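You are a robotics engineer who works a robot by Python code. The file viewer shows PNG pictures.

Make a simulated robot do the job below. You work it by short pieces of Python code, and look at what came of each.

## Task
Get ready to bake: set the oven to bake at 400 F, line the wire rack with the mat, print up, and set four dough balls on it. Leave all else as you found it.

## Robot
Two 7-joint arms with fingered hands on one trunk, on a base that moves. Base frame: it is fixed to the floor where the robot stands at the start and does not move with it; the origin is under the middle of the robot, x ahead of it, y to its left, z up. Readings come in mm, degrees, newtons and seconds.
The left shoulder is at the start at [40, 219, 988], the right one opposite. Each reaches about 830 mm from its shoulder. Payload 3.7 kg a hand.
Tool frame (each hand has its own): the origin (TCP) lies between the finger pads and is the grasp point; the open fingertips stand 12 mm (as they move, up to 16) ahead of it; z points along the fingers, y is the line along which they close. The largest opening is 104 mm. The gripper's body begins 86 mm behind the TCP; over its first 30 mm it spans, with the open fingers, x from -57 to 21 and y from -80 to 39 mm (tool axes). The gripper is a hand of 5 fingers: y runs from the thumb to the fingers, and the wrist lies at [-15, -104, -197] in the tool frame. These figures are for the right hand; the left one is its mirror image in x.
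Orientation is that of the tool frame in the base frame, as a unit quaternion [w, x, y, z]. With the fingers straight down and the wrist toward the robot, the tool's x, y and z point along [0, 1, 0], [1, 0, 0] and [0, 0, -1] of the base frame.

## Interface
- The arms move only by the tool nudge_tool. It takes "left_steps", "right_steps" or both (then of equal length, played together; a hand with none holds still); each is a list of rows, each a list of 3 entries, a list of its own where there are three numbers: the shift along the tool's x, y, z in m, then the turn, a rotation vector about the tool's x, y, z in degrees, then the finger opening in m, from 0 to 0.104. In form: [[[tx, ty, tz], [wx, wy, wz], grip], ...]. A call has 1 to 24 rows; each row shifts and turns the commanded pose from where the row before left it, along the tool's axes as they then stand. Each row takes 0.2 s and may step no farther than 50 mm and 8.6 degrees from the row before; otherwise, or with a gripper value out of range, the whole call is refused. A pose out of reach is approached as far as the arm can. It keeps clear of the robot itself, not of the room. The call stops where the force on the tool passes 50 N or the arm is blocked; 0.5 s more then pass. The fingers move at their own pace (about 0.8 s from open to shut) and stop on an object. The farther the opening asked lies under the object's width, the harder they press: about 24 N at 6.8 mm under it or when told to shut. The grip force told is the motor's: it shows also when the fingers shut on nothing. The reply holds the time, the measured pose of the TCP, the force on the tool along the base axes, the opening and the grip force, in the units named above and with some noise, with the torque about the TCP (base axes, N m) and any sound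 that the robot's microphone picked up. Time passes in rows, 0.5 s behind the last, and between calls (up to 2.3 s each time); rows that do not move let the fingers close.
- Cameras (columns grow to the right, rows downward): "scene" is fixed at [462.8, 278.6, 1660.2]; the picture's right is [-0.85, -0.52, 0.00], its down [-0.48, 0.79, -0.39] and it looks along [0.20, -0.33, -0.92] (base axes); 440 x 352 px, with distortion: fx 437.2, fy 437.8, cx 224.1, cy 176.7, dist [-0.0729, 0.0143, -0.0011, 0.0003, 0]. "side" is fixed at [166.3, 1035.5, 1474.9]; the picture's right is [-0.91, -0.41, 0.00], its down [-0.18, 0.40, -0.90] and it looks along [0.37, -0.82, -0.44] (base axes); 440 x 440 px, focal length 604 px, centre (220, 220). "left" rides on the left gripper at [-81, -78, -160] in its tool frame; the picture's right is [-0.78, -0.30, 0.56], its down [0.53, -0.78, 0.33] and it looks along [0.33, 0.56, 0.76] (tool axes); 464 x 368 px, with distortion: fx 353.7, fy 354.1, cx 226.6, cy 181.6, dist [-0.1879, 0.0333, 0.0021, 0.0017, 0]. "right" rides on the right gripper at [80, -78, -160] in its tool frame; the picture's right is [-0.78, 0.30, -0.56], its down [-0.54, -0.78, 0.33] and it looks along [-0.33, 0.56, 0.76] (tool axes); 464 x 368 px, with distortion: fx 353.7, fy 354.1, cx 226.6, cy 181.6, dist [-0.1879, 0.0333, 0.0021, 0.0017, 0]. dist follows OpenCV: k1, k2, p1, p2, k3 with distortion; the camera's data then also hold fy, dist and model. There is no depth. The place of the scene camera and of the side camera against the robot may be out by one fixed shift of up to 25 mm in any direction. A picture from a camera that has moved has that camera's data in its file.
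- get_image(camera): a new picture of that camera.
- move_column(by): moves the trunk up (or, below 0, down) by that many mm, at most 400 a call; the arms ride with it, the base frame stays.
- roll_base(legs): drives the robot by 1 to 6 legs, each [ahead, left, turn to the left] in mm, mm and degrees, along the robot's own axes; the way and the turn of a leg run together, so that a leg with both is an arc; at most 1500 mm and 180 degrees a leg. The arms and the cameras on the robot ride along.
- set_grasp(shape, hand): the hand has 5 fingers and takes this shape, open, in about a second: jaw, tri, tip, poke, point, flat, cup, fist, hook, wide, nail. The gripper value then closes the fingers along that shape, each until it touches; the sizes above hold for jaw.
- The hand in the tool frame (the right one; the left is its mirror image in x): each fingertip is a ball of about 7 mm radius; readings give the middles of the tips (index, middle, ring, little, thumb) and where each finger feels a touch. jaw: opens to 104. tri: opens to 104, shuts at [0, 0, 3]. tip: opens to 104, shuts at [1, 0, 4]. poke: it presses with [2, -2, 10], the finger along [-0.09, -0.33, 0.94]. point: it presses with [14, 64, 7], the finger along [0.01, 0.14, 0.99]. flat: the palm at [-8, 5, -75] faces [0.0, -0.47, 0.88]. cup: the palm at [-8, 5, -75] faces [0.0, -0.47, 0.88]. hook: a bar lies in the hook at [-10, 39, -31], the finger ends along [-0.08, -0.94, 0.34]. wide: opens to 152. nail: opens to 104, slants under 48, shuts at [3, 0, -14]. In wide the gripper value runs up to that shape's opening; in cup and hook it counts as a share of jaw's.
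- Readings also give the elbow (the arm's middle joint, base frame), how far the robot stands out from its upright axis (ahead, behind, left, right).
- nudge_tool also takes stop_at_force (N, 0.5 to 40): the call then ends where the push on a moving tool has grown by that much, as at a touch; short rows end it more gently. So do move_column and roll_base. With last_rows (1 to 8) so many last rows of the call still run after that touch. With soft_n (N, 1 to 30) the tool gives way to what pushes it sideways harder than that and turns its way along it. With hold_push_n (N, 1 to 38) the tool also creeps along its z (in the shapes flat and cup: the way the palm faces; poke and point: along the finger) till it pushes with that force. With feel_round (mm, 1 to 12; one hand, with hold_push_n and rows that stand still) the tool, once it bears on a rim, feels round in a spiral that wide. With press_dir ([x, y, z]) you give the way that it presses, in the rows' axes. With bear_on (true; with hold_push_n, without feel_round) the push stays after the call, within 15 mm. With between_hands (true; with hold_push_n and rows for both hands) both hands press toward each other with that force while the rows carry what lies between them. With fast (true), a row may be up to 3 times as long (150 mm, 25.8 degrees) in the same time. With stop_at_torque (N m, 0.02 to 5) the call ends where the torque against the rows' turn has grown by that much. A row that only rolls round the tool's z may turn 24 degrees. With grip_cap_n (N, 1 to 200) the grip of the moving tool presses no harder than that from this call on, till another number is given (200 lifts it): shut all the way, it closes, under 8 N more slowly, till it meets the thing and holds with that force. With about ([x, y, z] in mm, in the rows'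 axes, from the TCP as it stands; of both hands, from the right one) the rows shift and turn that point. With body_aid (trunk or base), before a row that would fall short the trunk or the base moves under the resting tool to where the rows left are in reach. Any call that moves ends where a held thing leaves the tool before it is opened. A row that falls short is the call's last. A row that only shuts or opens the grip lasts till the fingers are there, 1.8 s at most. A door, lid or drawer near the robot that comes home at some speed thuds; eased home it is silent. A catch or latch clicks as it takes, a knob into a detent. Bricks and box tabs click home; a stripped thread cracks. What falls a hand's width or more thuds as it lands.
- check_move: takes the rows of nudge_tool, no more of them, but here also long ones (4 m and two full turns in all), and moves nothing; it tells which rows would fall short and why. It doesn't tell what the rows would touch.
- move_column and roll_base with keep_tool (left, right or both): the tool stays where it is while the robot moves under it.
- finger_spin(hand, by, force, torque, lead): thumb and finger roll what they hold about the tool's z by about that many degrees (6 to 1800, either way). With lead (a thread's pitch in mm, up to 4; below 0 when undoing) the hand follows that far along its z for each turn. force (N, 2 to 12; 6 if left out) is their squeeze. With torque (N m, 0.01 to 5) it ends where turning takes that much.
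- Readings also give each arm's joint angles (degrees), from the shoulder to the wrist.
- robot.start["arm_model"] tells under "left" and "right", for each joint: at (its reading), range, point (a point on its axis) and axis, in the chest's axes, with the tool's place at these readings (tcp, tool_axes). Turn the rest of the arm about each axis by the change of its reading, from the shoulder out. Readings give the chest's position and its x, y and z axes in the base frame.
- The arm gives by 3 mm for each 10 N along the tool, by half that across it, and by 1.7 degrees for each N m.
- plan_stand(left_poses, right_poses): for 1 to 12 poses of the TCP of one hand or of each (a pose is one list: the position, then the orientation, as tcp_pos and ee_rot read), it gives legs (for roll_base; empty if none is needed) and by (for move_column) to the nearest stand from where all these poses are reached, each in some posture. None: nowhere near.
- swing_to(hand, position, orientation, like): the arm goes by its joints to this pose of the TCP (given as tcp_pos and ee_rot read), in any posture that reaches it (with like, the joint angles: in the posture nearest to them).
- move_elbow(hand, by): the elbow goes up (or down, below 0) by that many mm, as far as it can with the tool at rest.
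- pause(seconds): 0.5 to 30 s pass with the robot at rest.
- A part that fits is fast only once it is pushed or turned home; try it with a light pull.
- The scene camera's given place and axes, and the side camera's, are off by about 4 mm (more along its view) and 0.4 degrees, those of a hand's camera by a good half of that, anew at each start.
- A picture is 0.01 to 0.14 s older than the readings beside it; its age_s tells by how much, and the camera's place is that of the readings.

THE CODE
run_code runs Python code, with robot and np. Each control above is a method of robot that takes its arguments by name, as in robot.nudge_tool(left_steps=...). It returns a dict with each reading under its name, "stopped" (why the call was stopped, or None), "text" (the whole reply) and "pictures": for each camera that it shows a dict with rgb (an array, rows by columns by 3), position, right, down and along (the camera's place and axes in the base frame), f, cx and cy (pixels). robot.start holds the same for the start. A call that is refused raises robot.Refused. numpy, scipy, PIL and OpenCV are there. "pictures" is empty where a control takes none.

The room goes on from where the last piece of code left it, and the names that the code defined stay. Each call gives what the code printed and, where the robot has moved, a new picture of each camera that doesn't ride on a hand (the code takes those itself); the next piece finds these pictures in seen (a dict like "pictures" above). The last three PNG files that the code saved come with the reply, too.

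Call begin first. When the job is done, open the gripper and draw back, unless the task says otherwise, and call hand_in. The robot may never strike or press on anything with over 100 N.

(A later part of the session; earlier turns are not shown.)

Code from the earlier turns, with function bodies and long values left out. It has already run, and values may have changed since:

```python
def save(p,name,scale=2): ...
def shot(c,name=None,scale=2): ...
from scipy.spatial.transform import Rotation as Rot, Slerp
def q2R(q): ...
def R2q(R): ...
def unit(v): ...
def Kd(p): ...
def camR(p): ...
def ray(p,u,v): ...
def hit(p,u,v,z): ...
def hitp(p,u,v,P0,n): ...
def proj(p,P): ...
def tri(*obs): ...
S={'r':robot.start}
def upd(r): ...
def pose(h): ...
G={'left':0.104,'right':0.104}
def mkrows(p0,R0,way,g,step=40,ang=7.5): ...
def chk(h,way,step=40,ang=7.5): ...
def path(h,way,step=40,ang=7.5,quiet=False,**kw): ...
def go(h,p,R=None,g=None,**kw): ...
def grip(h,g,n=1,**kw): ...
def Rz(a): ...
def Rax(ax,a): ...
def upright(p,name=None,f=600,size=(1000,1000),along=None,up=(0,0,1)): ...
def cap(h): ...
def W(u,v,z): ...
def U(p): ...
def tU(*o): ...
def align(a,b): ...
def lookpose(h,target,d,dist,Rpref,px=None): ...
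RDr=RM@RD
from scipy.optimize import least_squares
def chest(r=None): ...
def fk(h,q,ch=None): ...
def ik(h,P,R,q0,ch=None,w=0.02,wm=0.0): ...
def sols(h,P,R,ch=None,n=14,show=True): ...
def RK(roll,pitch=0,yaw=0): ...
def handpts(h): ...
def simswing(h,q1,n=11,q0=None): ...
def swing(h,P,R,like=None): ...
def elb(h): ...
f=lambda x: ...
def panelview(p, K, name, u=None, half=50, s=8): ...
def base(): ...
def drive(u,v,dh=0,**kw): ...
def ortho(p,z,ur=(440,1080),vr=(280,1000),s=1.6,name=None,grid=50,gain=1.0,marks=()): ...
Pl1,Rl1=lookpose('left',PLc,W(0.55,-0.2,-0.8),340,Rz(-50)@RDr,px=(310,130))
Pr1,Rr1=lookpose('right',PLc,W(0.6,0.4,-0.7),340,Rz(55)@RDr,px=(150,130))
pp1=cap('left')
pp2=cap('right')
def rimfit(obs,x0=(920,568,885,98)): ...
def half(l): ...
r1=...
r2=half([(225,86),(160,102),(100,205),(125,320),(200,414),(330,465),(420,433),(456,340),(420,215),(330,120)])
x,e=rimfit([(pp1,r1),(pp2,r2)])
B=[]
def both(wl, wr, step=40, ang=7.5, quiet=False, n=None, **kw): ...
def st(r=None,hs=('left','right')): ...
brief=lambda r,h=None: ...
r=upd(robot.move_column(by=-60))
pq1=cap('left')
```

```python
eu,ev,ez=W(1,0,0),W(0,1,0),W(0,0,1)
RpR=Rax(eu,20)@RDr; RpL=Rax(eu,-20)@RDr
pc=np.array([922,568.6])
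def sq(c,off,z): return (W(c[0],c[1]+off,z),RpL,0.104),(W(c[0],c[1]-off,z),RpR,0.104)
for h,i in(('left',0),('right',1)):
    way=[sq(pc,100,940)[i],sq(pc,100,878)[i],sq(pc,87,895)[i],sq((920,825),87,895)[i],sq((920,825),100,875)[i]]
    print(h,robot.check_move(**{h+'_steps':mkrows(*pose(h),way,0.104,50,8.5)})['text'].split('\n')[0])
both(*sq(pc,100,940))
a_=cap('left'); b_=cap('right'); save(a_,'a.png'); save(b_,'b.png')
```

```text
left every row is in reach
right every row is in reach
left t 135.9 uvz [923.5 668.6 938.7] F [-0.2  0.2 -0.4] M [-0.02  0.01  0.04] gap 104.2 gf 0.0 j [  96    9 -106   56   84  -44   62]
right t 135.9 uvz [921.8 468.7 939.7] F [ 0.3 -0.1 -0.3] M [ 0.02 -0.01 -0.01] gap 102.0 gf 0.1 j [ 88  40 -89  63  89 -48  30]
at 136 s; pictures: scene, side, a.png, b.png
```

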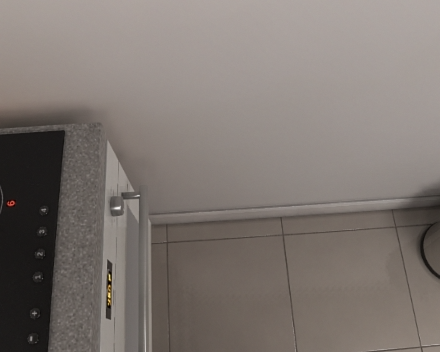

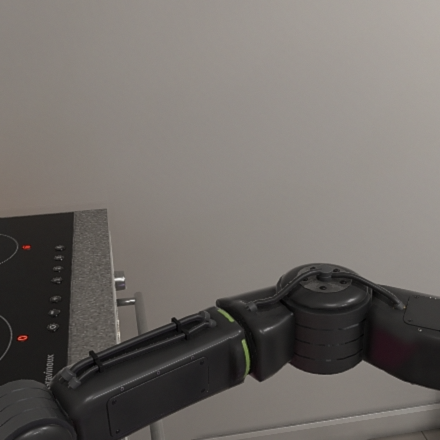

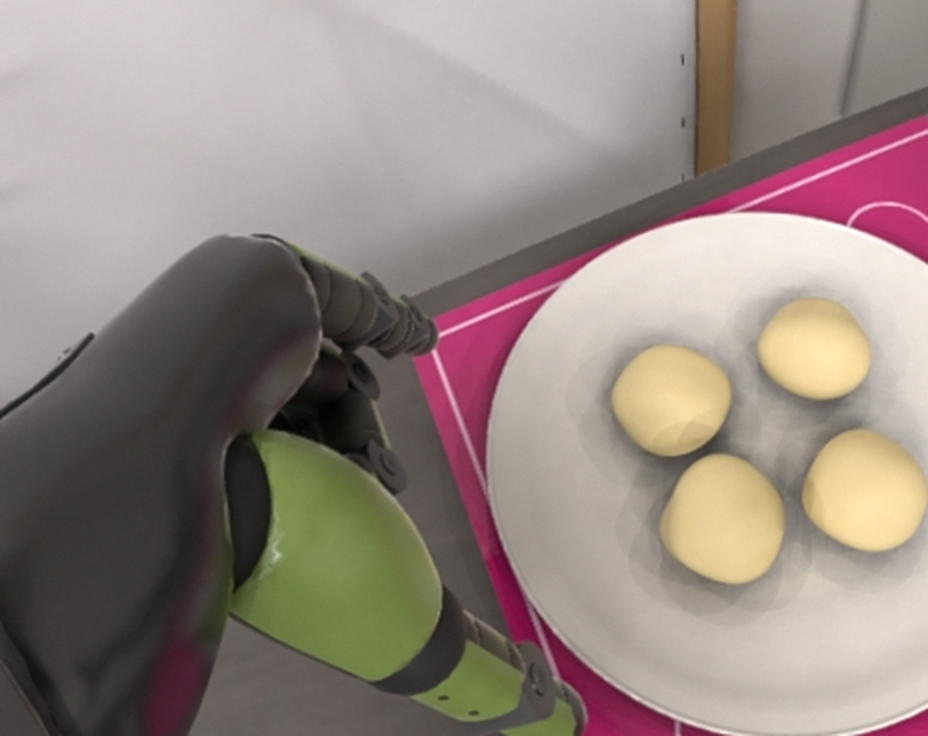

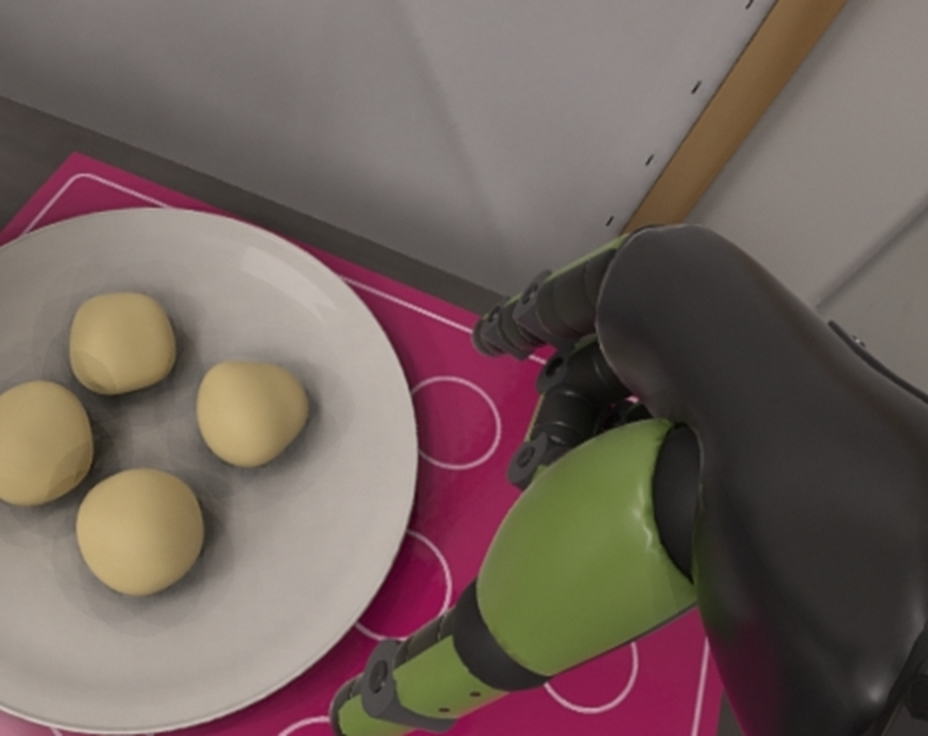

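```python
r1=half([(760,212),(640,232),(545,305),(487,460),(520,585),(620,690),(750,735),(900,248)])
r2=half([(140,207),(30,230),(270,233),(370,310),(417,470),(375,605),(280,690),(130,732)])
print(rimfit([(a_,r1),(b_,r2)]))
both(*sq(pc,100,895),stop_at_force=4)
both(*sq(pc,100,870),step=3,stop_at_force=2.5)
print(S['r']['text'])
a_=cap('left'); b_=cap('right'); save(a_,'a.png'); save(b_,'b.png')
```

```text
(array([925.145, 568.087, 884.531,  98.897]), np.float64(1.749666159969891))
left t 138.9 uvz [922.1 668.2 896.1] F [-0.8 -0.2 -0.3] M [-0.01 -0.    0.05] gap 104.2 gf 0.1 j [  93    8 -110   56   81  -38   65]
right t 138.9 uvz [922.  470.3 894.9] F [0.2 0.1 0.1] M [ 0.04 -0.01 -0.02] gap 102.0 gf 0.1 j [ 83  38 -89  61  89 -43  28]
left t 141.2 uvz [921.3 668.2 870.1] F [-0.6  0.4  0.8] M [0.   0.04 0.02] gap 104.2 gf 0.1 j [  90    7 -111   54   79  -36   66]
right t 141.2 uvz [923.2 467.3 871.1] F [-0.5  0.3  1.7] M [-0.   -0.02  0.01] gap 102.0 gf 0.2 j [ 81  38 -89  60  88 -41  28]
time: 141.2
left_tcp_pos: [365.8, 1077.7, 870.1]
left_ee_rot: [0.152, 0.452, 0.876, -0.077]
left_force: [-0.7, 0.0, 0.8]
left_moment: [-0.02, 0.03, 0.02]
left_finger_gap: 104.2
left_grasp_force: 0.1
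left_shape: tip
left_fingertips: [[0.1, 58.5, 1.5], [8.9, -3.3, -47.2], [25.0, -8.5, -55.3], [36.1, -7.6, -62.9], [-0.6, -58.8, 2.0]]
left_joint angles: [90.4, 7.2, -110.8, 53.9, 79.1, -36.5, 66.4]
left_elbow: [-50.2, 1111.7, 1132.2]
right_tcp_pos: [483.4, 914.9, 871.1]
right_ee_rot: [-0.155, 0.454, 0.874, 0.079]
right_force: [-0.6, -0.1, 1.7]
right_moment: [0.01, -0.02, 0.01]
right_finger_gap: 102.0
right_grasp_force: 0.2
right_shape: tip
right_fingertips: [[-0.1, 56.4, 3.3], [-8.8, -4.0, -47.1], [-25.1, -7.1, -55.3], [-36.7, -8.0, -62.3], [-0.4, -59.5, 2.2]]
right_joint angles: [80.8, 38.1, -89.1, 60.1, 88.4, -40.8, 27.7]
right_elbow: [266.0, 557.3, 1095.8]
left joints allow a turn about the tool's z of: [20.0, -40.0]
right joints allow a turn about the tool's z of: [80.0, -40.0]
trunk travel left (down, up): [-370.0, 102.0]
robot x, y, heading: [-205.3, 709.1, 34.9]
stands out: [748.0, 359.0, 317.0, 462.0]
chest position: [-201.2, 709.4, 1135.3]
chest axes: [[0.8194, 0.5733, -0.0032], [-0.5733, 0.8194, 0.0011], [0.0033, 0.001, 1.0]]
stops so far: 1
at 141 s; pictures: scene, side, a.png, b.png
```

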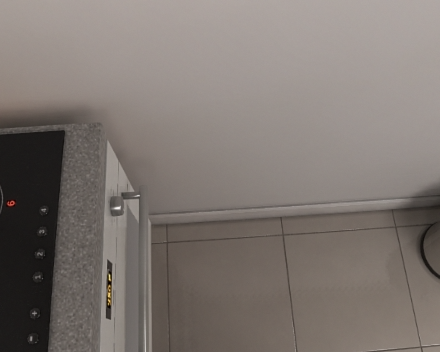

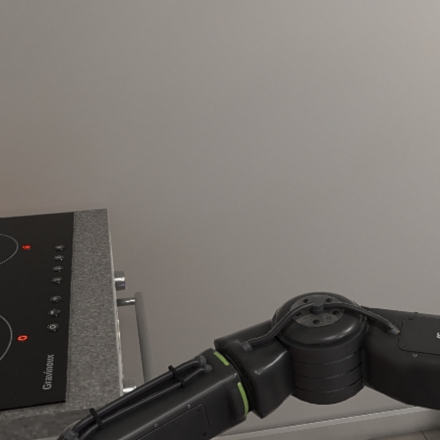

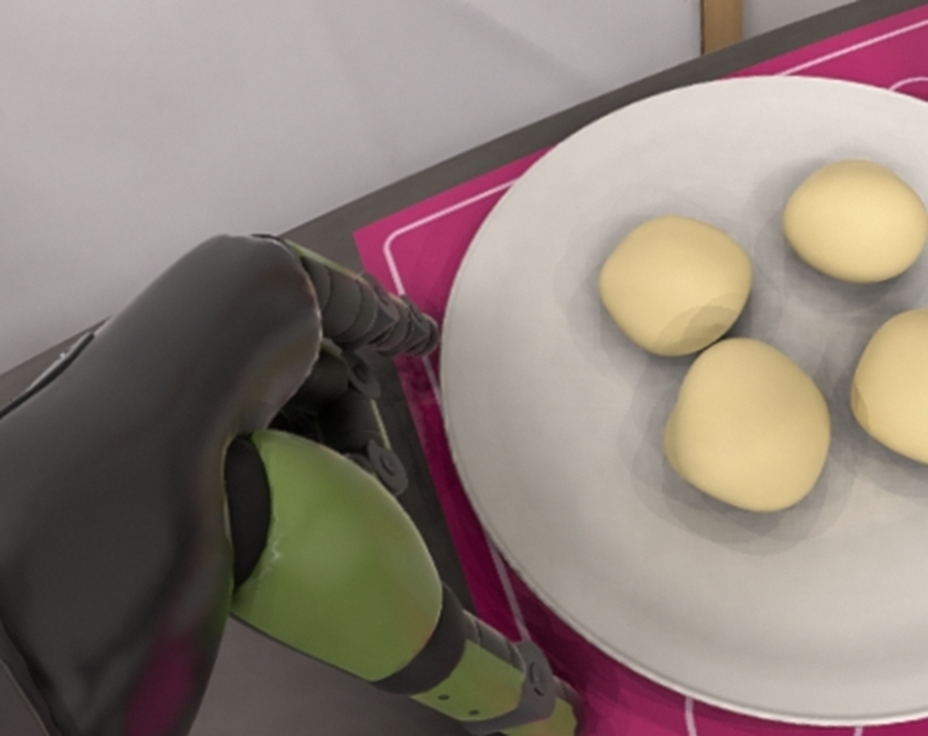

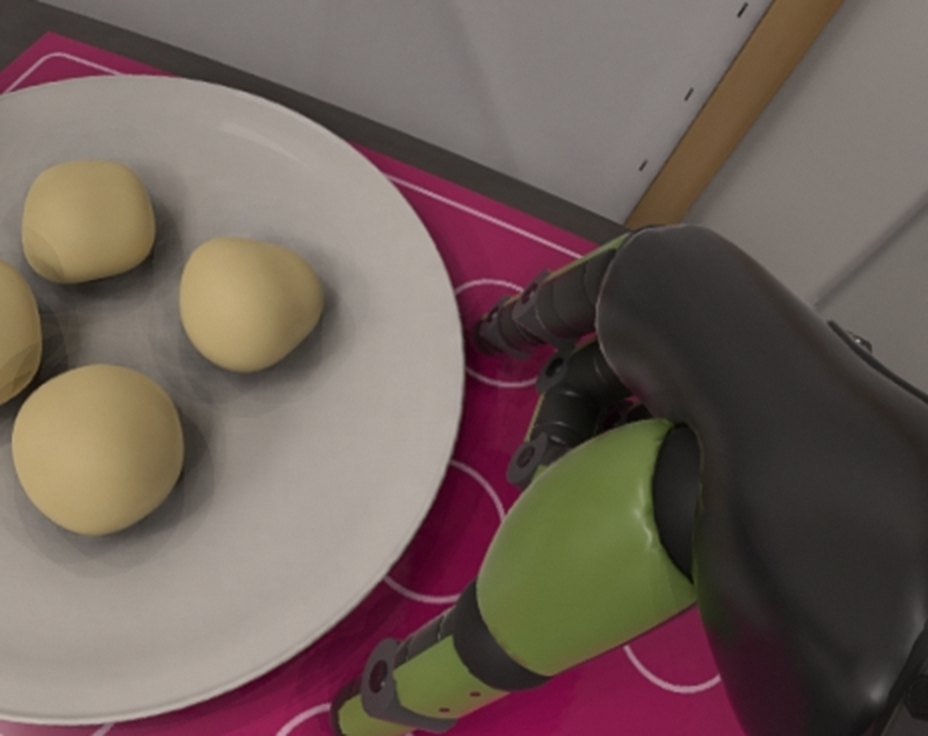

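```python
pc=np.array([924,568.2])
both(*sq(pc,100,874.5))
both(*sq(pc,91,874.5),step=2,stop_at_force=3)
Z=[[[0,0,0],[0,0,0],0.104]]
def mid_about():
    a,_=pose('left'); b,Rb=pose('right'); return (Rb.T@((a-b)/2)).tolist()
r=upd(robot.nudge_tool(left_steps=Z*12,right_steps=Z*12,between_hands=True,hold_push_n=7,about=mid_about())); st(r); print(r['text'])
a_=cap('left'); b_=cap('right'); save(a_,'a.png'); save(b_,'b.png')
```

```text
left t 141.8 uvz [924.1 666.7 873.4] F [ 0.5 -0.2  0.9] M [ 0.02  0.01 -0.01] gap 104.2 gf 0.0 j [  90    7 -110   53   80  -37   65]
right t 141.8 uvz [922.7 468.4 873.4] F [ 0.  -0.1 -0.6] M [-0.01  0.02  0.  ] gap 97.6 gf 0.0 j [ 81  38 -89  61  88 -40  28]
left t 143.2 uvz [924.  661.3 874. ] F [0.9 0.2 0.6] M [-0.02 -0.01 -0.02] gap 104.2 gf 0.1 j [  90    6 -110   52   80  -37   65]
right t 143.2 uvz [924.1 477.4 874.9] F [-0.5  0.6 -0.7] M [ 0.03  0.02 -0.01] gap 96.8 gf 0.0 j [ 81  37 -89  60  88 -41  29]
left t 146.2 uvz [925.1 656.1 874.5] F [ 0.2  5.8 -0.3] M [-0.07  0.01  0.06] gap 86.4 gf 0.2 j [  90    5 -110   51   79  -37   65]
right t 146.2 uvz [925.5 481.7 875.1] F [ 0.1 -5.6 -0.2] M [ 0.07 -0.02 -0.22] gap 94.1 gf 0.2 j [ 81  37 -90  61  86 -41  31]
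  STOP: None {'left_touch': [[-6.3, 53.9, -4.6], None, None, None, [-4.1, -53.0, -7.4]], 'right_touch': [[5.9, 47.0, -6.8], None, None, None, [4.8, -54.9, -4.6]]}
time: 146.2
left_tcp_pos: [375.9, 1070.0, 874.5]
left_ee_rot: [0.154, 0.452, 0.875, -0.076]
left_force: [-5.5, 6.8, -2.0]
left_mean force: [-3.18, 4.83, -0.34]
left_moment: [-0.06, -0.03, 0.06]
left_finger_gap: 86.4
left_grasp_force: 0.2
left_shape: tip
left_fingertips: [[-0.8, 56.7, 1.5], [8.9, -3.3, -47.2], [25.0, -8.5, -55.3], [36.1, -7.6, -62.9], [1.9, -57.1, 1.5]]
left_touch: [[-6.3, 53.9, -4.6], -, -, -, [-4.1, -53.0, -7.4]]
left_joint angles: [89.9, 4.8, -109.7, 50.9, 79.4, -37.2, 65.4]
left_elbow: [-43.9, 1099.5, 1127.6]
right_tcp_pos: [477.0, 927.9, 875.1]
right_ee_rot: [-0.152, 0.456, 0.873, 0.079]
right_force: [5.7, -7.1, -0.1]
right_mean force: [3.34, -4.52, -0.22]
right_moment: [0.07, 0.03, -0.22]
right_finger_gap: 94.1
right_grasp_force: 0.2
right_shape: tip
right_fingertips: [[-0.4, 50.1, 4.8], [-8.8, -4.0, -47.1], [-25.1, -7.1, -55.3], [-36.7, -8.0, -62.3], [0.2, -60.2, 0.8]]
right_touch: [[5.9, 47.0, -6.8], -, -, -, [4.8, -54.9, -4.6]]
right_joint angles: [81.4, 36.6, -89.5, 60.6, 85.8, -41.3, 31.2]
right_elbow: [267.6, 562.3, 1097.4]
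left joints allow a turn about the tool's z of: [20.0, -40.0]
right joints allow a turn about the tool's z of: [70.0, -40.0]
trunk travel left (down, up): [-370.0, 102.0]
robot x, y, heading: [-205.3, 709.1, 34.9]
stands out: [750.0, 359.0, 303.0, 456.0]
chest position: [-200.7, 709.6, 1135.2]
chest axes: [[0.8194, 0.5733, -0.0037], [-0.5733, 0.8194, 0.0012], [0.0037, 0.0012, 1.0]]
stops so far: 1
at 147 s; pictures: scene, side, a.png, b.png
```

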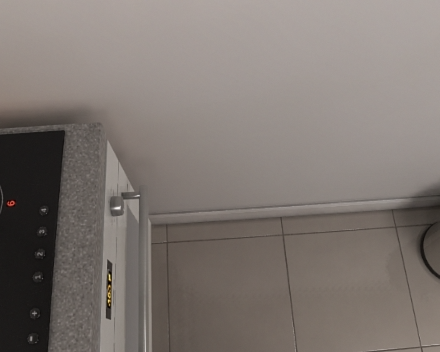

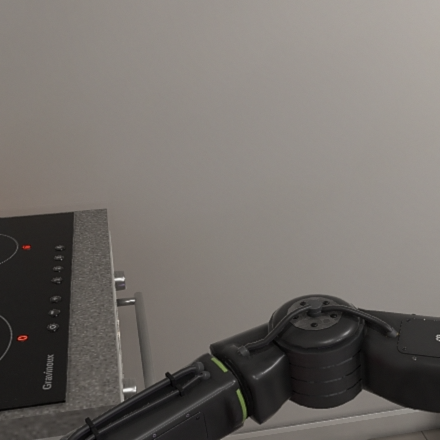

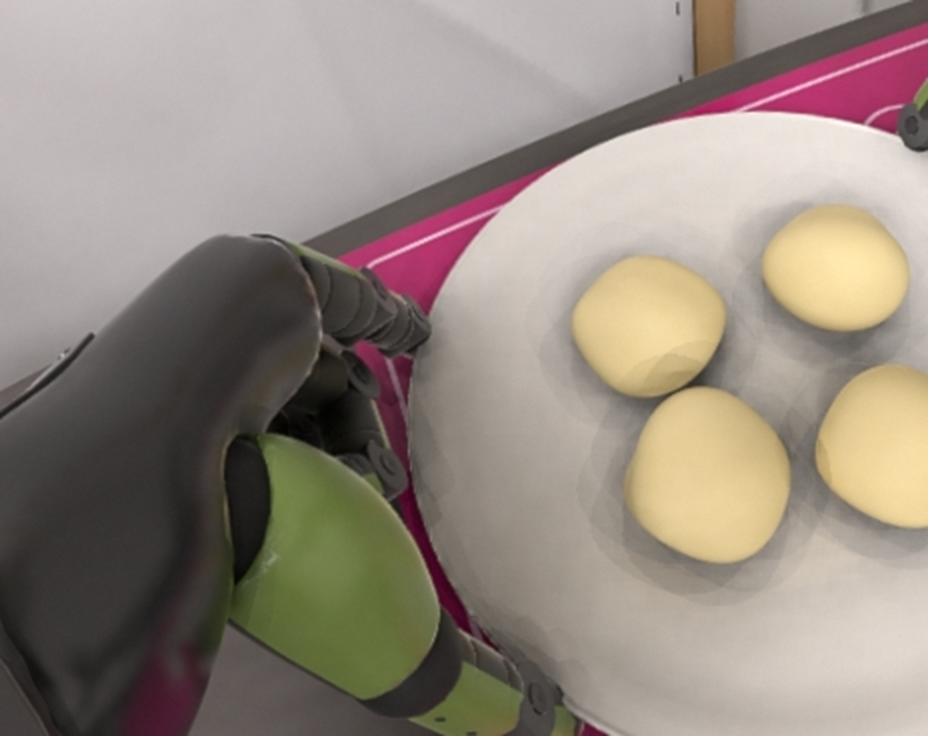

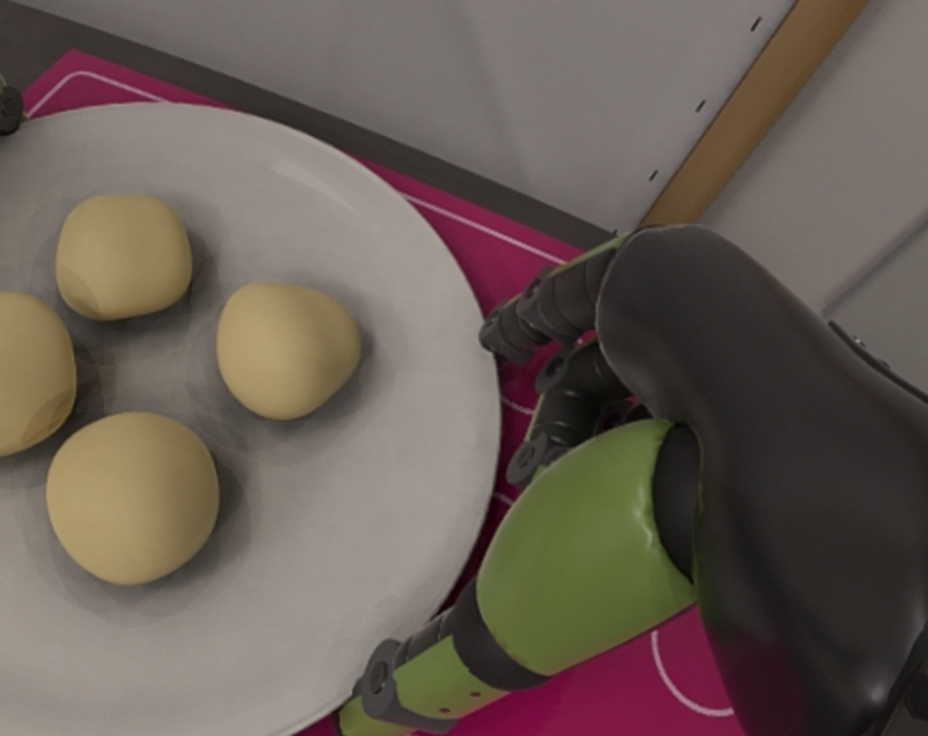

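```python
def carry(d,step=2,tail=2,F=8,**kw):
    d=np.array(d,float); n=int(max(1,np.ceil(np.linalg.norm(d)/step)))
    _,Ra=pose('left'); _,Rb=pose('right')
    L=[[(Ra.T@d/n/1000).tolist(),[0,0,0],G['left']]]*n+[[[0,0,0],[0,0,0],G['left']]]*tail
    Rr=[[(Rb.T@d/n/1000).tolist(),[0,0,0],G['right']]]*n+[[[0,0,0],[0,0,0],G['right']]]*tail
    r=upd(robot.nudge_tool(left_steps=L,right_steps=Rr,between_hands=True,hold_push_n=F,about=mid_about(),**kw)); st(r); return r
carry(W(0,0,12),step=1.5,tail=4)
a_=cap('left'); b_=cap('right'); save(a_,'a.png'); save(b_,'b.png')
```

```text
left t 151.7 uvz [924.8 657.1 884.8] F [ 0.   8.  -2.1] M [-0.02  0.01  0.13] gap 86.8 gf 0.1 j [  91    6 -109   52   80  -38   65]
right t 151.7 uvz [925.5 481.4 885. ] F [-0.2 -8.  -2.5] M [ 0.05 -0.02 -0.04] gap 89.1 gf 0.0 j [ 82  37 -89  61  86 -43  31]
  STOP: None {'left_touch': [[-5.9, 48.4, -4.5], None, None, None, [-5.4, -53.6, -7.1]], 'right_touch': [[5.7, 46.9, -4.2], None, None, None, [6.5, -54.1, -6.8]]}
at 152 s; pictures: scene, side, a.png, b.png
```

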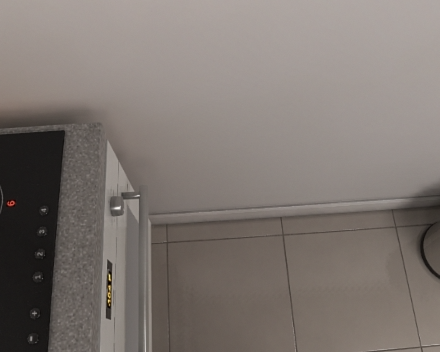

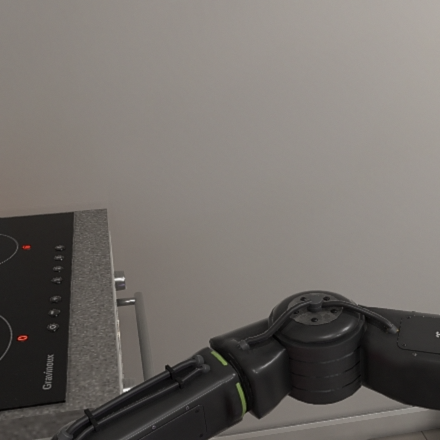

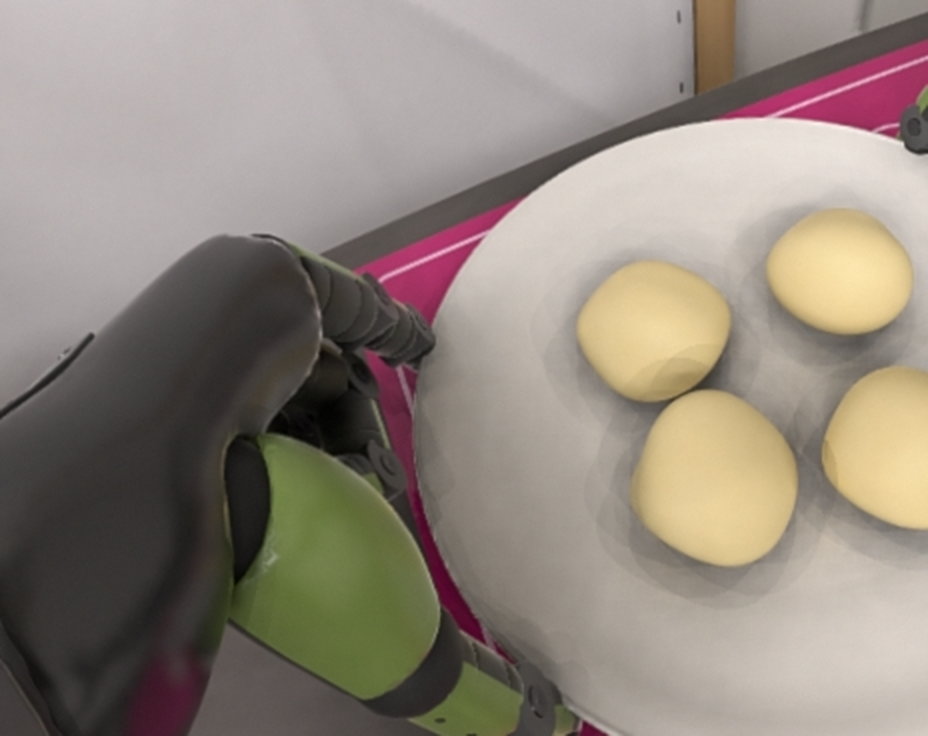

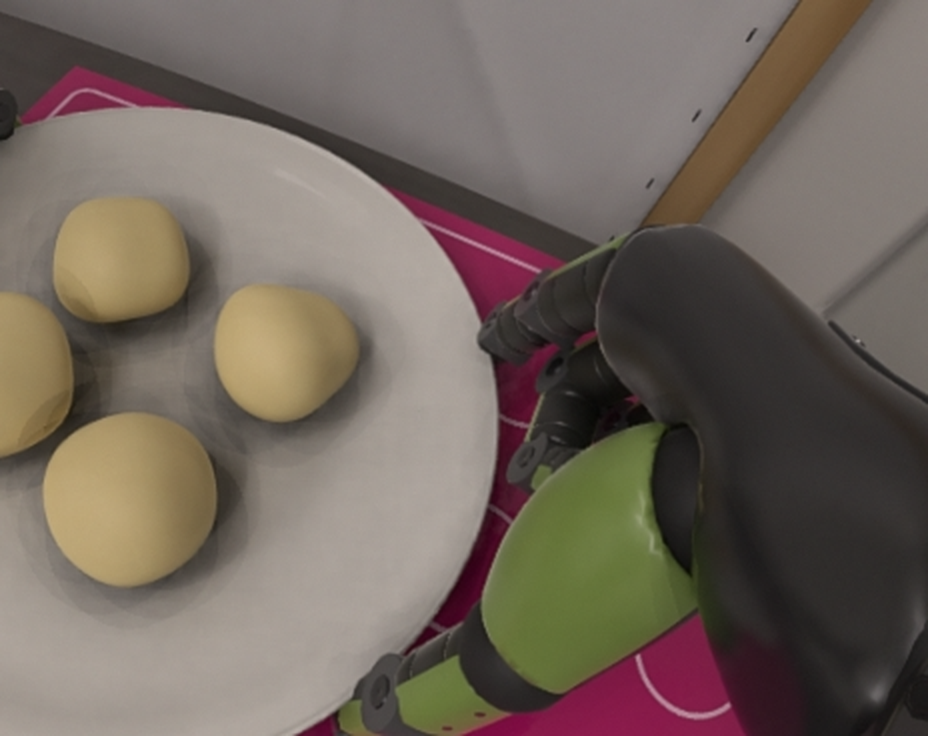

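```python
carry(W(0,0,4),step=2,tail=0)
r=carry(W(-2,129,0),step=6,tail=2)
print(r.get('left_touch'),r.get('right_touch'))
ok=r['stopped'] is None and all(r[h+'_touch'][0] is not None and r[h+'_touch'][4] is not None for h in('left','right'))
if ok: r=carry(W(-2,129,0),step=6,tail=2)
a_=cap('left'); b_=cap('right'); save(a_,'a.png'); save(b_,'b.png')
```

```text
left t 154.9 uvz [926.5 656.5 888.6] F [ 0.9  7.8 -2.4] M [-0.06  0.04  0.06] gap 86.4 gf 0.1 j [  91    6 -109   52   80  -39   65]
right t 154.9 uvz [924.4 481.9 887.5] F [-0.9 -7.3 -2.7] M [ 0.07 -0.   -0.04] gap 88.8 gf 0.1 j [ 83  37 -89  61  86 -43  31]
  STOP: None {'left_touch': [[-6.3, 48.8, -3.9], None, None, None, [-5.7, -54.9, -7.5]], 'right_touch': [[4.5, 46.7, -4.1], None, None, None, [5.1, -53.8, -6.2]]}
left t 160.2 uvz [922.2 786.6 889. ] F [ 0.5  8.  -2.3] M [0.01 0.01 0.08] gap 87.2 gf 0.0 j [  91   25 -105   65   81  -37   56]
right t 160.2 uvz [923.5 612.  888.1] F [ 0.3 -8.1 -2.5] M [ 0.1  -0.02 -0.03] gap 84.8 gf 0.1 j [ 83  24 -90  63  72 -45  52]
  STOP: None {'left_touch': [[-4.7, 48.0, -3.1], None, None, None, [-4.7, -54.3, -6.2]], 'right_touch': [[5.1, 45.1, -3.5], None, None, None, [5.0, -55.3, -6.6]]}
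[[-4.7, 48.0, -3.1], None, None, None, [-4.7, -54.3, -6.2]] [[5.1, 45.1, -3.5], None, None, None, [5.0, -55.3, -6.6]]
left t 165.5 uvz [920.1 915.9 887.6] F [ 0.1  7.9 -2.6] M [-0.04 -0.01  0.09] gap 86.2 gf 0.0 j [ 87  39 -98  64  91 -38  33]
right t 165.5 uvz [922.4 739.9 889.5] F [-0.1 -8.  -2.1] M [ 0.04 -0.   -0.02] gap 85.7 gf 0.1 j [ 83   6 -90  52  65 -48  61]
  STOP: None {'left_touch': [[-4.2, 48.2, -3.7], None, None, None, [-4.9, -54.9, -7.4]], 'right_touch': [[4.9, 46.2, -4.0], None, None, None, [5.6, -55.0, -7.4]]}
at 166 s; pictures: scene, side, a.png, b.png
```

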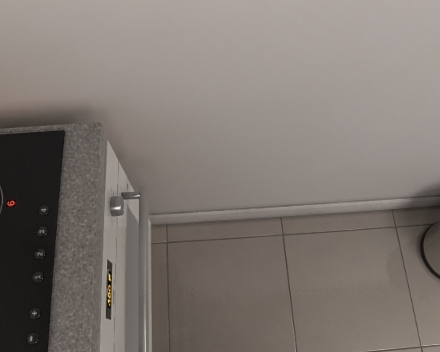

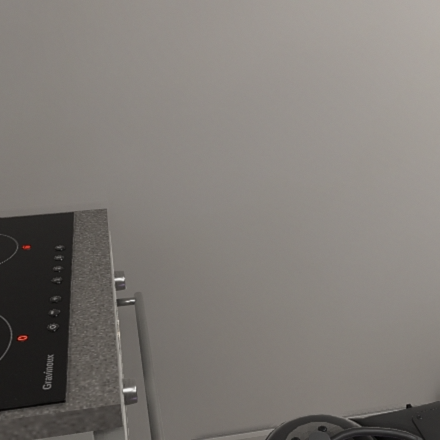

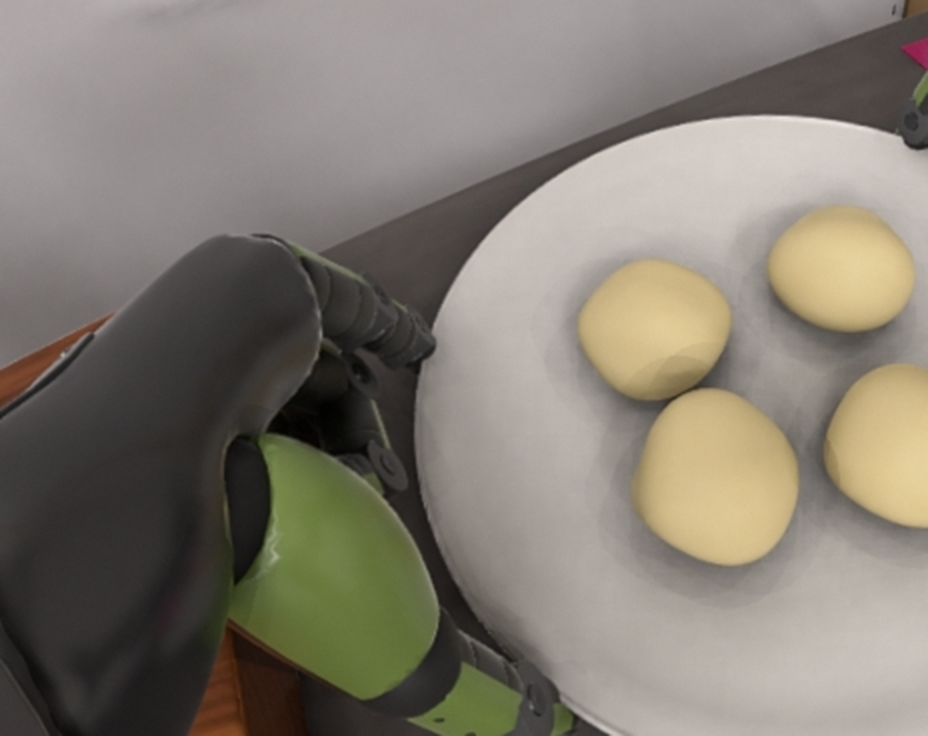

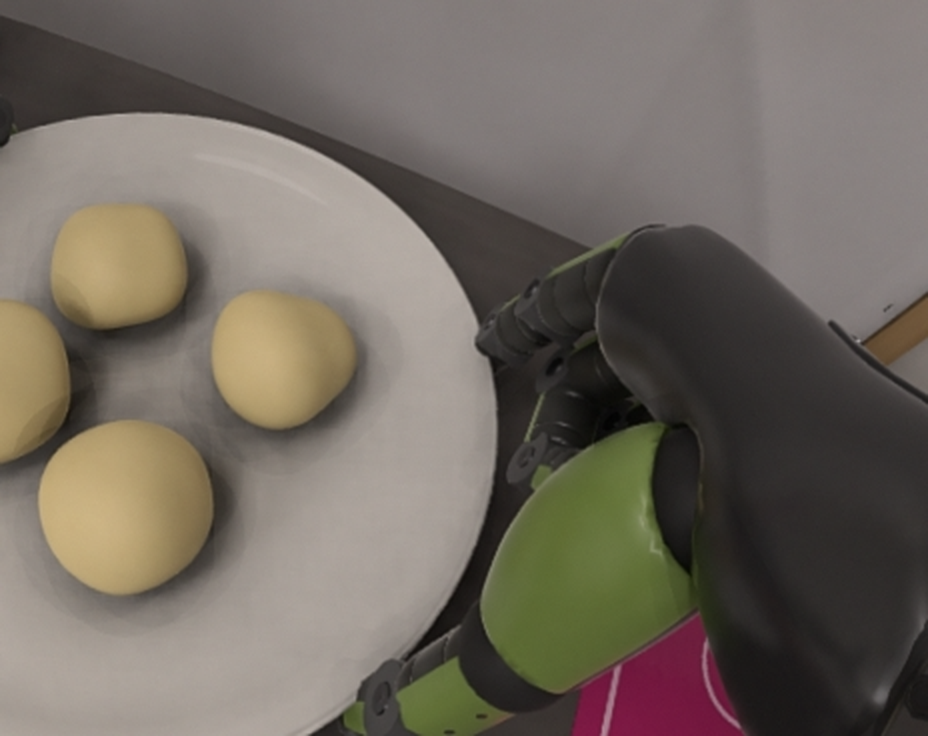

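```python
carry(W(0,-10,-8),step=2.5,tail=2)
for i in range(5):
    r=carry(W(0,0,-2.5),step=1.3,tail=3)
    fz=r['left_mean force'][2]+r['right_mean force'][2]
    if fz>-0.8: break
```

```text
left t 169.8 uvz [919.8 906.6 880.4] F [ 0.3  8.  -2.4] M [-0.02  0.03  0.1 ] gap 86.5 gf 0.1 j [ 86  38 -98  65  89 -38  35]
right t 169.8 uvz [921.3 729.2 881.1] F [-0.5 -8.  -2.3] M [0.05 0.   0.02] gap 85.7 gf 0.0 j [ 82   8 -90  53  65 -48  60]
  STOP: None {'left_touch': [[-6.0, 48.9, -3.5], None, None, None, [-5.2, -53.8, -7.5]], 'right_touch': [[6.9, 45.9, -3.3], None, None, None, [4.5, -55.0, -7.5]]}
left t 171.2 uvz [921.3 907.1 876.8] F [ 0.4  7.8 -2.4] M [-0.09 -0.    0.06] gap 86.7 gf 0.1 j [ 86  38 -98  64  89 -37  35]
right t 171.2 uvz [920.9 729.2 878.9] F [ 0.1 -7.8 -2.1] M [ 0.08 -0.03  0.  ] gap 86.1 gf 0.0 j [ 82   7 -90  53  65 -47  60]
  STOP: None {'left_touch': [[-6.7, 47.8, -3.4], None, None, None, [-4.8, -54.3, -7.6]], 'right_touch': [[5.7, 44.7, -4.1], None, None, None, [4.1, -54.8, -7.2]]}
left t 172.8 uvz [919.9 906.1 874.7] F [ 0.2  8.2 -2.3] M [-0.07  0.02  0.05] gap 85.7 gf 0.1 j [ 86  38 -98  64  89 -37  35]
right t 172.8 uvz [921.2 730.3 876.3] F [-0.4 -7.7 -2.2] M [ 0.09 -0.01  0.01] gap 85.5 gf 0.0 j [ 82   7 -90  53  64 -47  60]
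  STOP: None {'left_touch': [[-6.0, 47.7, -4.8], None, None, None, [-4.8, -53.1, -7.0]], 'right_touch': [[6.1, 45.3, -4.2], None, None, None, [5.8, -54.9, -7.3]]}
left t 174.1 uvz [921.8 906.3 873.9] F [ 0.3  7.5 -1.5] M [-0.04 -0.04  0.03] gap 86.4 gf 0.0 j [ 86  38 -98  64  89 -37  35]
right t 174.1 uvz [921.2 729.1 874.2] F [-0.3 -7.9 -1.5] M [ 0.05 -0.07  0.  ] gap 85.5 gf 0.1 j [ 82   7 -90  52  64 -47  60]
  STOP: None {'left_touch': [[-6.5, 47.9, -4.9], None, None, None, [-5.2, -52.9, -7.2]], 'right_touch': [[6.3, 45.9, -4.4], None, None, None, [5.0, -54.9, -7.3]]}
left t 175.6 uvz [920.7 906.1 871.7] F [0.5 8.1 0.8] M [-0.06 -0.07  0.01] gap 86.2 gf 0.1 j [ 85  38 -98  64  89 -36  35]
right t 175.6 uvz [921.6 730.7 872.9] F [-0.4 -8.1 -0. ] M [ 0.05 -0.14 -0.03] gap 85.1 gf 0.0 j [ 81   7 -90  52  64 -46  60]
  STOP: None {'left_touch': [[-6.0, 48.2, -4.9], None, None, None, [-4.7, -53.2, -7.4]], 'right_touch': [[6.0, 44.6, -5.8], None, None, None, [5.2, -55.3, -7.1]]}
at 176 s; pictures: scene, side
```

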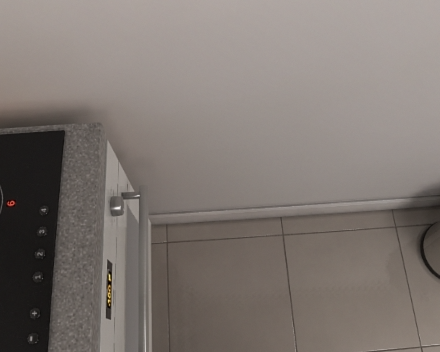

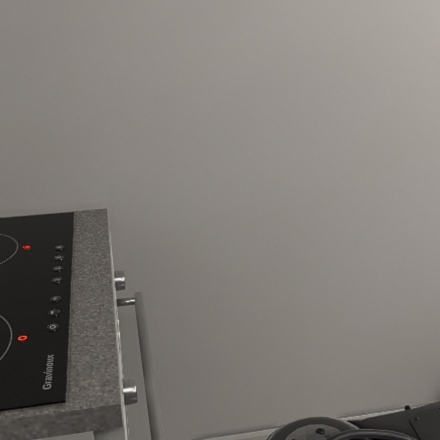

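```python
pc2=np.array([921,818.3])
both(*sq(pc2,97,873.5),step=2)
both(*sq(pc2,99,905),step=8,stop_at_force=4)
both((W(860,900,1000),RDr,0.104),(W(860,700,1000),RDr,0.104))
drive(240,600)
r=go('right',W(760,450,1020),Rz(25)@RDr)
a_=cap('left'); b_=cap('right'); save(a_,'a.png'); ortho(b_,861,ur=(700,1080),vr=(280,720),s=2.4,name='b.png',gain=1.4);
```

```text
left t 179.9 uvz [919.6 911.7 873.8] F [-0.2  0.6 -1.5] M [ 0.04 -0.09 -0.02] gap 92.9 gf 0.0 j [ 85  38 -97  63  91 -38  32]
right t 179.9 uvz [918.6 725.4 874.8] F [-0.6 -0.8  0.3] M [ 0.02 -0.06  0.01] gap 85.4 gf 0.0 j [ 81   9 -89  55  64 -46  61]
  STOP: None {'left_touch': [None, None, None, None, [-8.2, -51.8, -2.9]]}
left t 182.4 uvz [921.7 912.7 905.6] F [ 0.4 -0.3  0.6] M [-0.01 -0.03  0.  ] gap 102.0 gf 0.0 j [ 88  39 -96  64  91 -41  32]
right t 182.4 uvz [921.5 717.4 904.2] F [ 0.3 -0.3 -0.8] M [ 0.02 -0.    0.  ] gap 98.9 gf 0.1 j [ 84  10 -87  56  66 -50  59]
left t 183.6 uvz [862.2 901.9 999.9] F [-0.1 -0.1 -1.1] M [ 0.01  0.03 -0.05] gap 102.0 gf 0.0 j [ 108   40 -104   86   75  -63   52]
right t 183.6 uvz [ 859.4  700.3 1000.2] F [-0.   0.6  0. ] M [-0.01  0.03  0.  ] gap 98.9 gf 0.0 j [ 99  10 -92  71  66 -75  64]
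base [238.206 599.471  -0.3  ] [685.0, 362.0, 483.0, 321.0] None
right t 186.9 uvz [ 761.6  448.5 1019. ] F [-0.7 -0.1  0.5] M [-0.03  0.03  0.03] gap 98.9 gf 0.1 j [ 99  48 -86 105  79 -68  35]
at 187 s; pictures: scene, side, a.png, b.png
```

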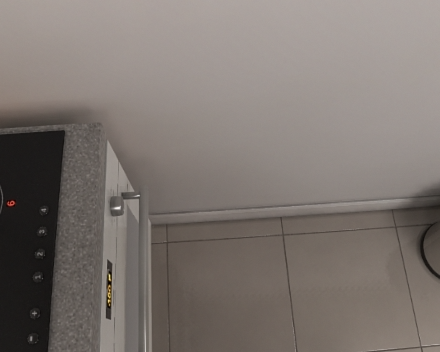

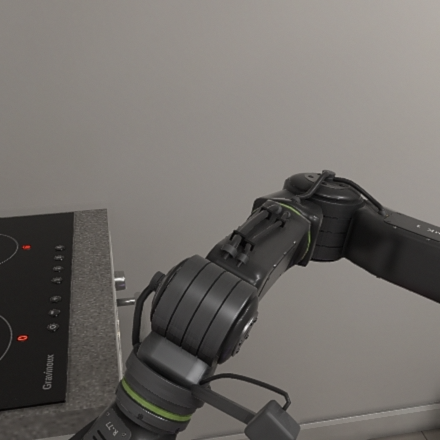

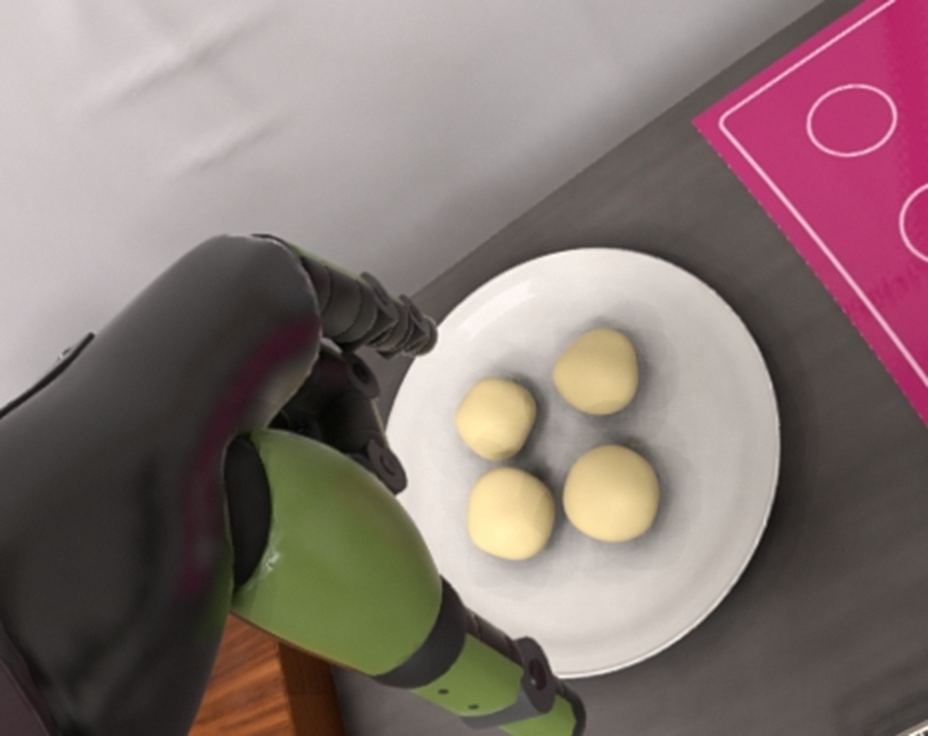

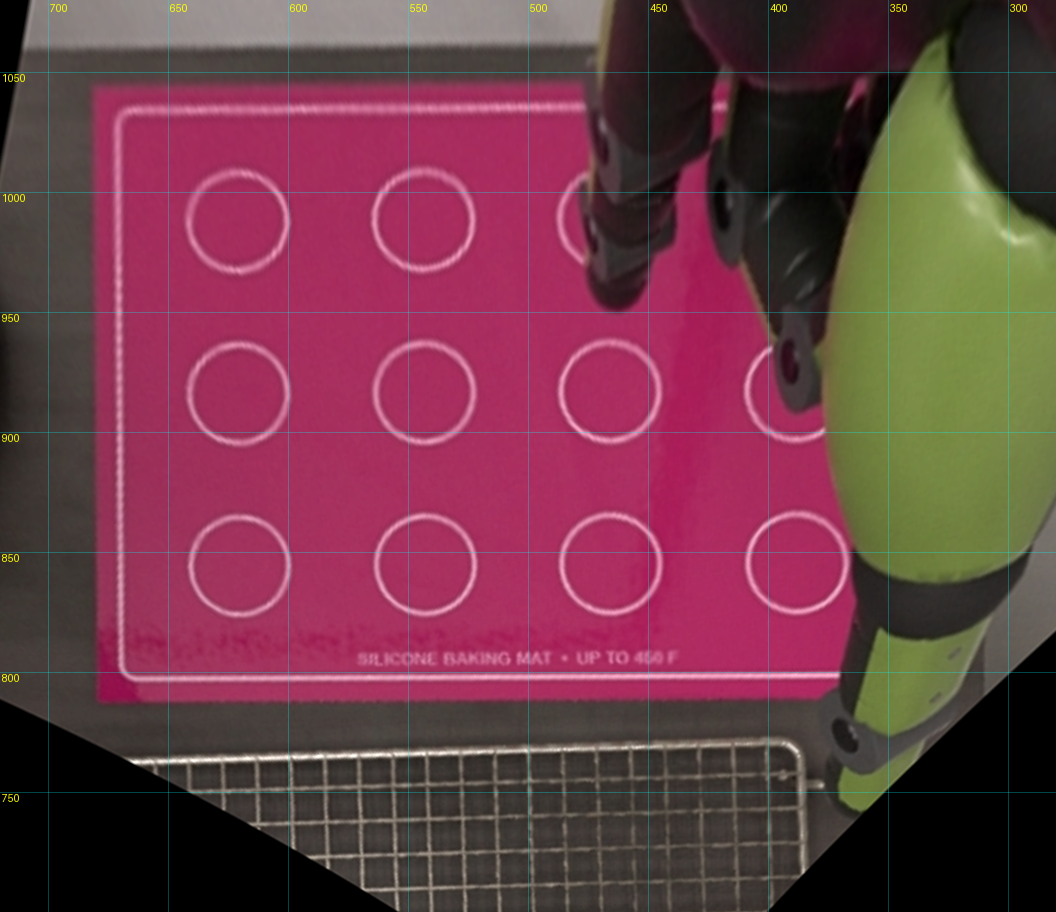

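```python
for h in('left','right'): r=upd(robot.set_grasp(shape='tri',hand=h))
vL,vR=635,375
both((W(842,vL,930),RDr,0.066),(W(842,vR,930),RDr,0.066))
print(S['r']['left_fingertips'],S['r']['right_fingertips'])
both((W(842,vL,882),RDr),(W(842,vR,882),RDr),stop_at_force=3)
a_=cap('left'); b_=cap('right'); save(a_,'a.png'); save(b_,'b.png')
```

```text
left t 190.8 uvz [841.2 634.  929. ] F [ 0.3 -0.6 -1.3] M [0.02 0.01 0.01] gap 64.4 gf 0.2 j [ 100   18 -106   83   66  -64   74]
right t 190.8 uvz [841.5 374.3 930.7] F [ 0.5  0.  -0.3] M [ 0.03 -0.03  0.02] gap 65.4 gf 0.1 j [ 91  46 -92  91  62 -64  52]
[[-9.0, 40.2, 4.0], [9.7, 39.8, 4.7], [26.3, -7.3, -55.4], [35.4, -8.6, -61.0], [0.3, -41.2, 2.7]] [[8.9, 39.9, 4.3], [-9.0, 40.9, 3.2], [-24.8, -6.7, -54.9], [-36.7, -8.0, -62.3], [0.1, -41.7, 3.0]]
left t 193.9 uvz [843.6 634.1 882.6] F [ 0.5 -1.   0. ] M [-0.02  0.01 -0.01] gap 64.4 gf 0.1 j [  96   17 -108   82   60  -62   78]
right t 193.9 uvz [842.3 378.5 881.7] F [ 0.2  0.1 -0.1] M [-0.01 -0.   -0.01] gap 65.4 gf 0.0 j [ 87  45 -95  90  57 -58  56]
at 194 s; pictures: scene, side, a.png, b.png
```

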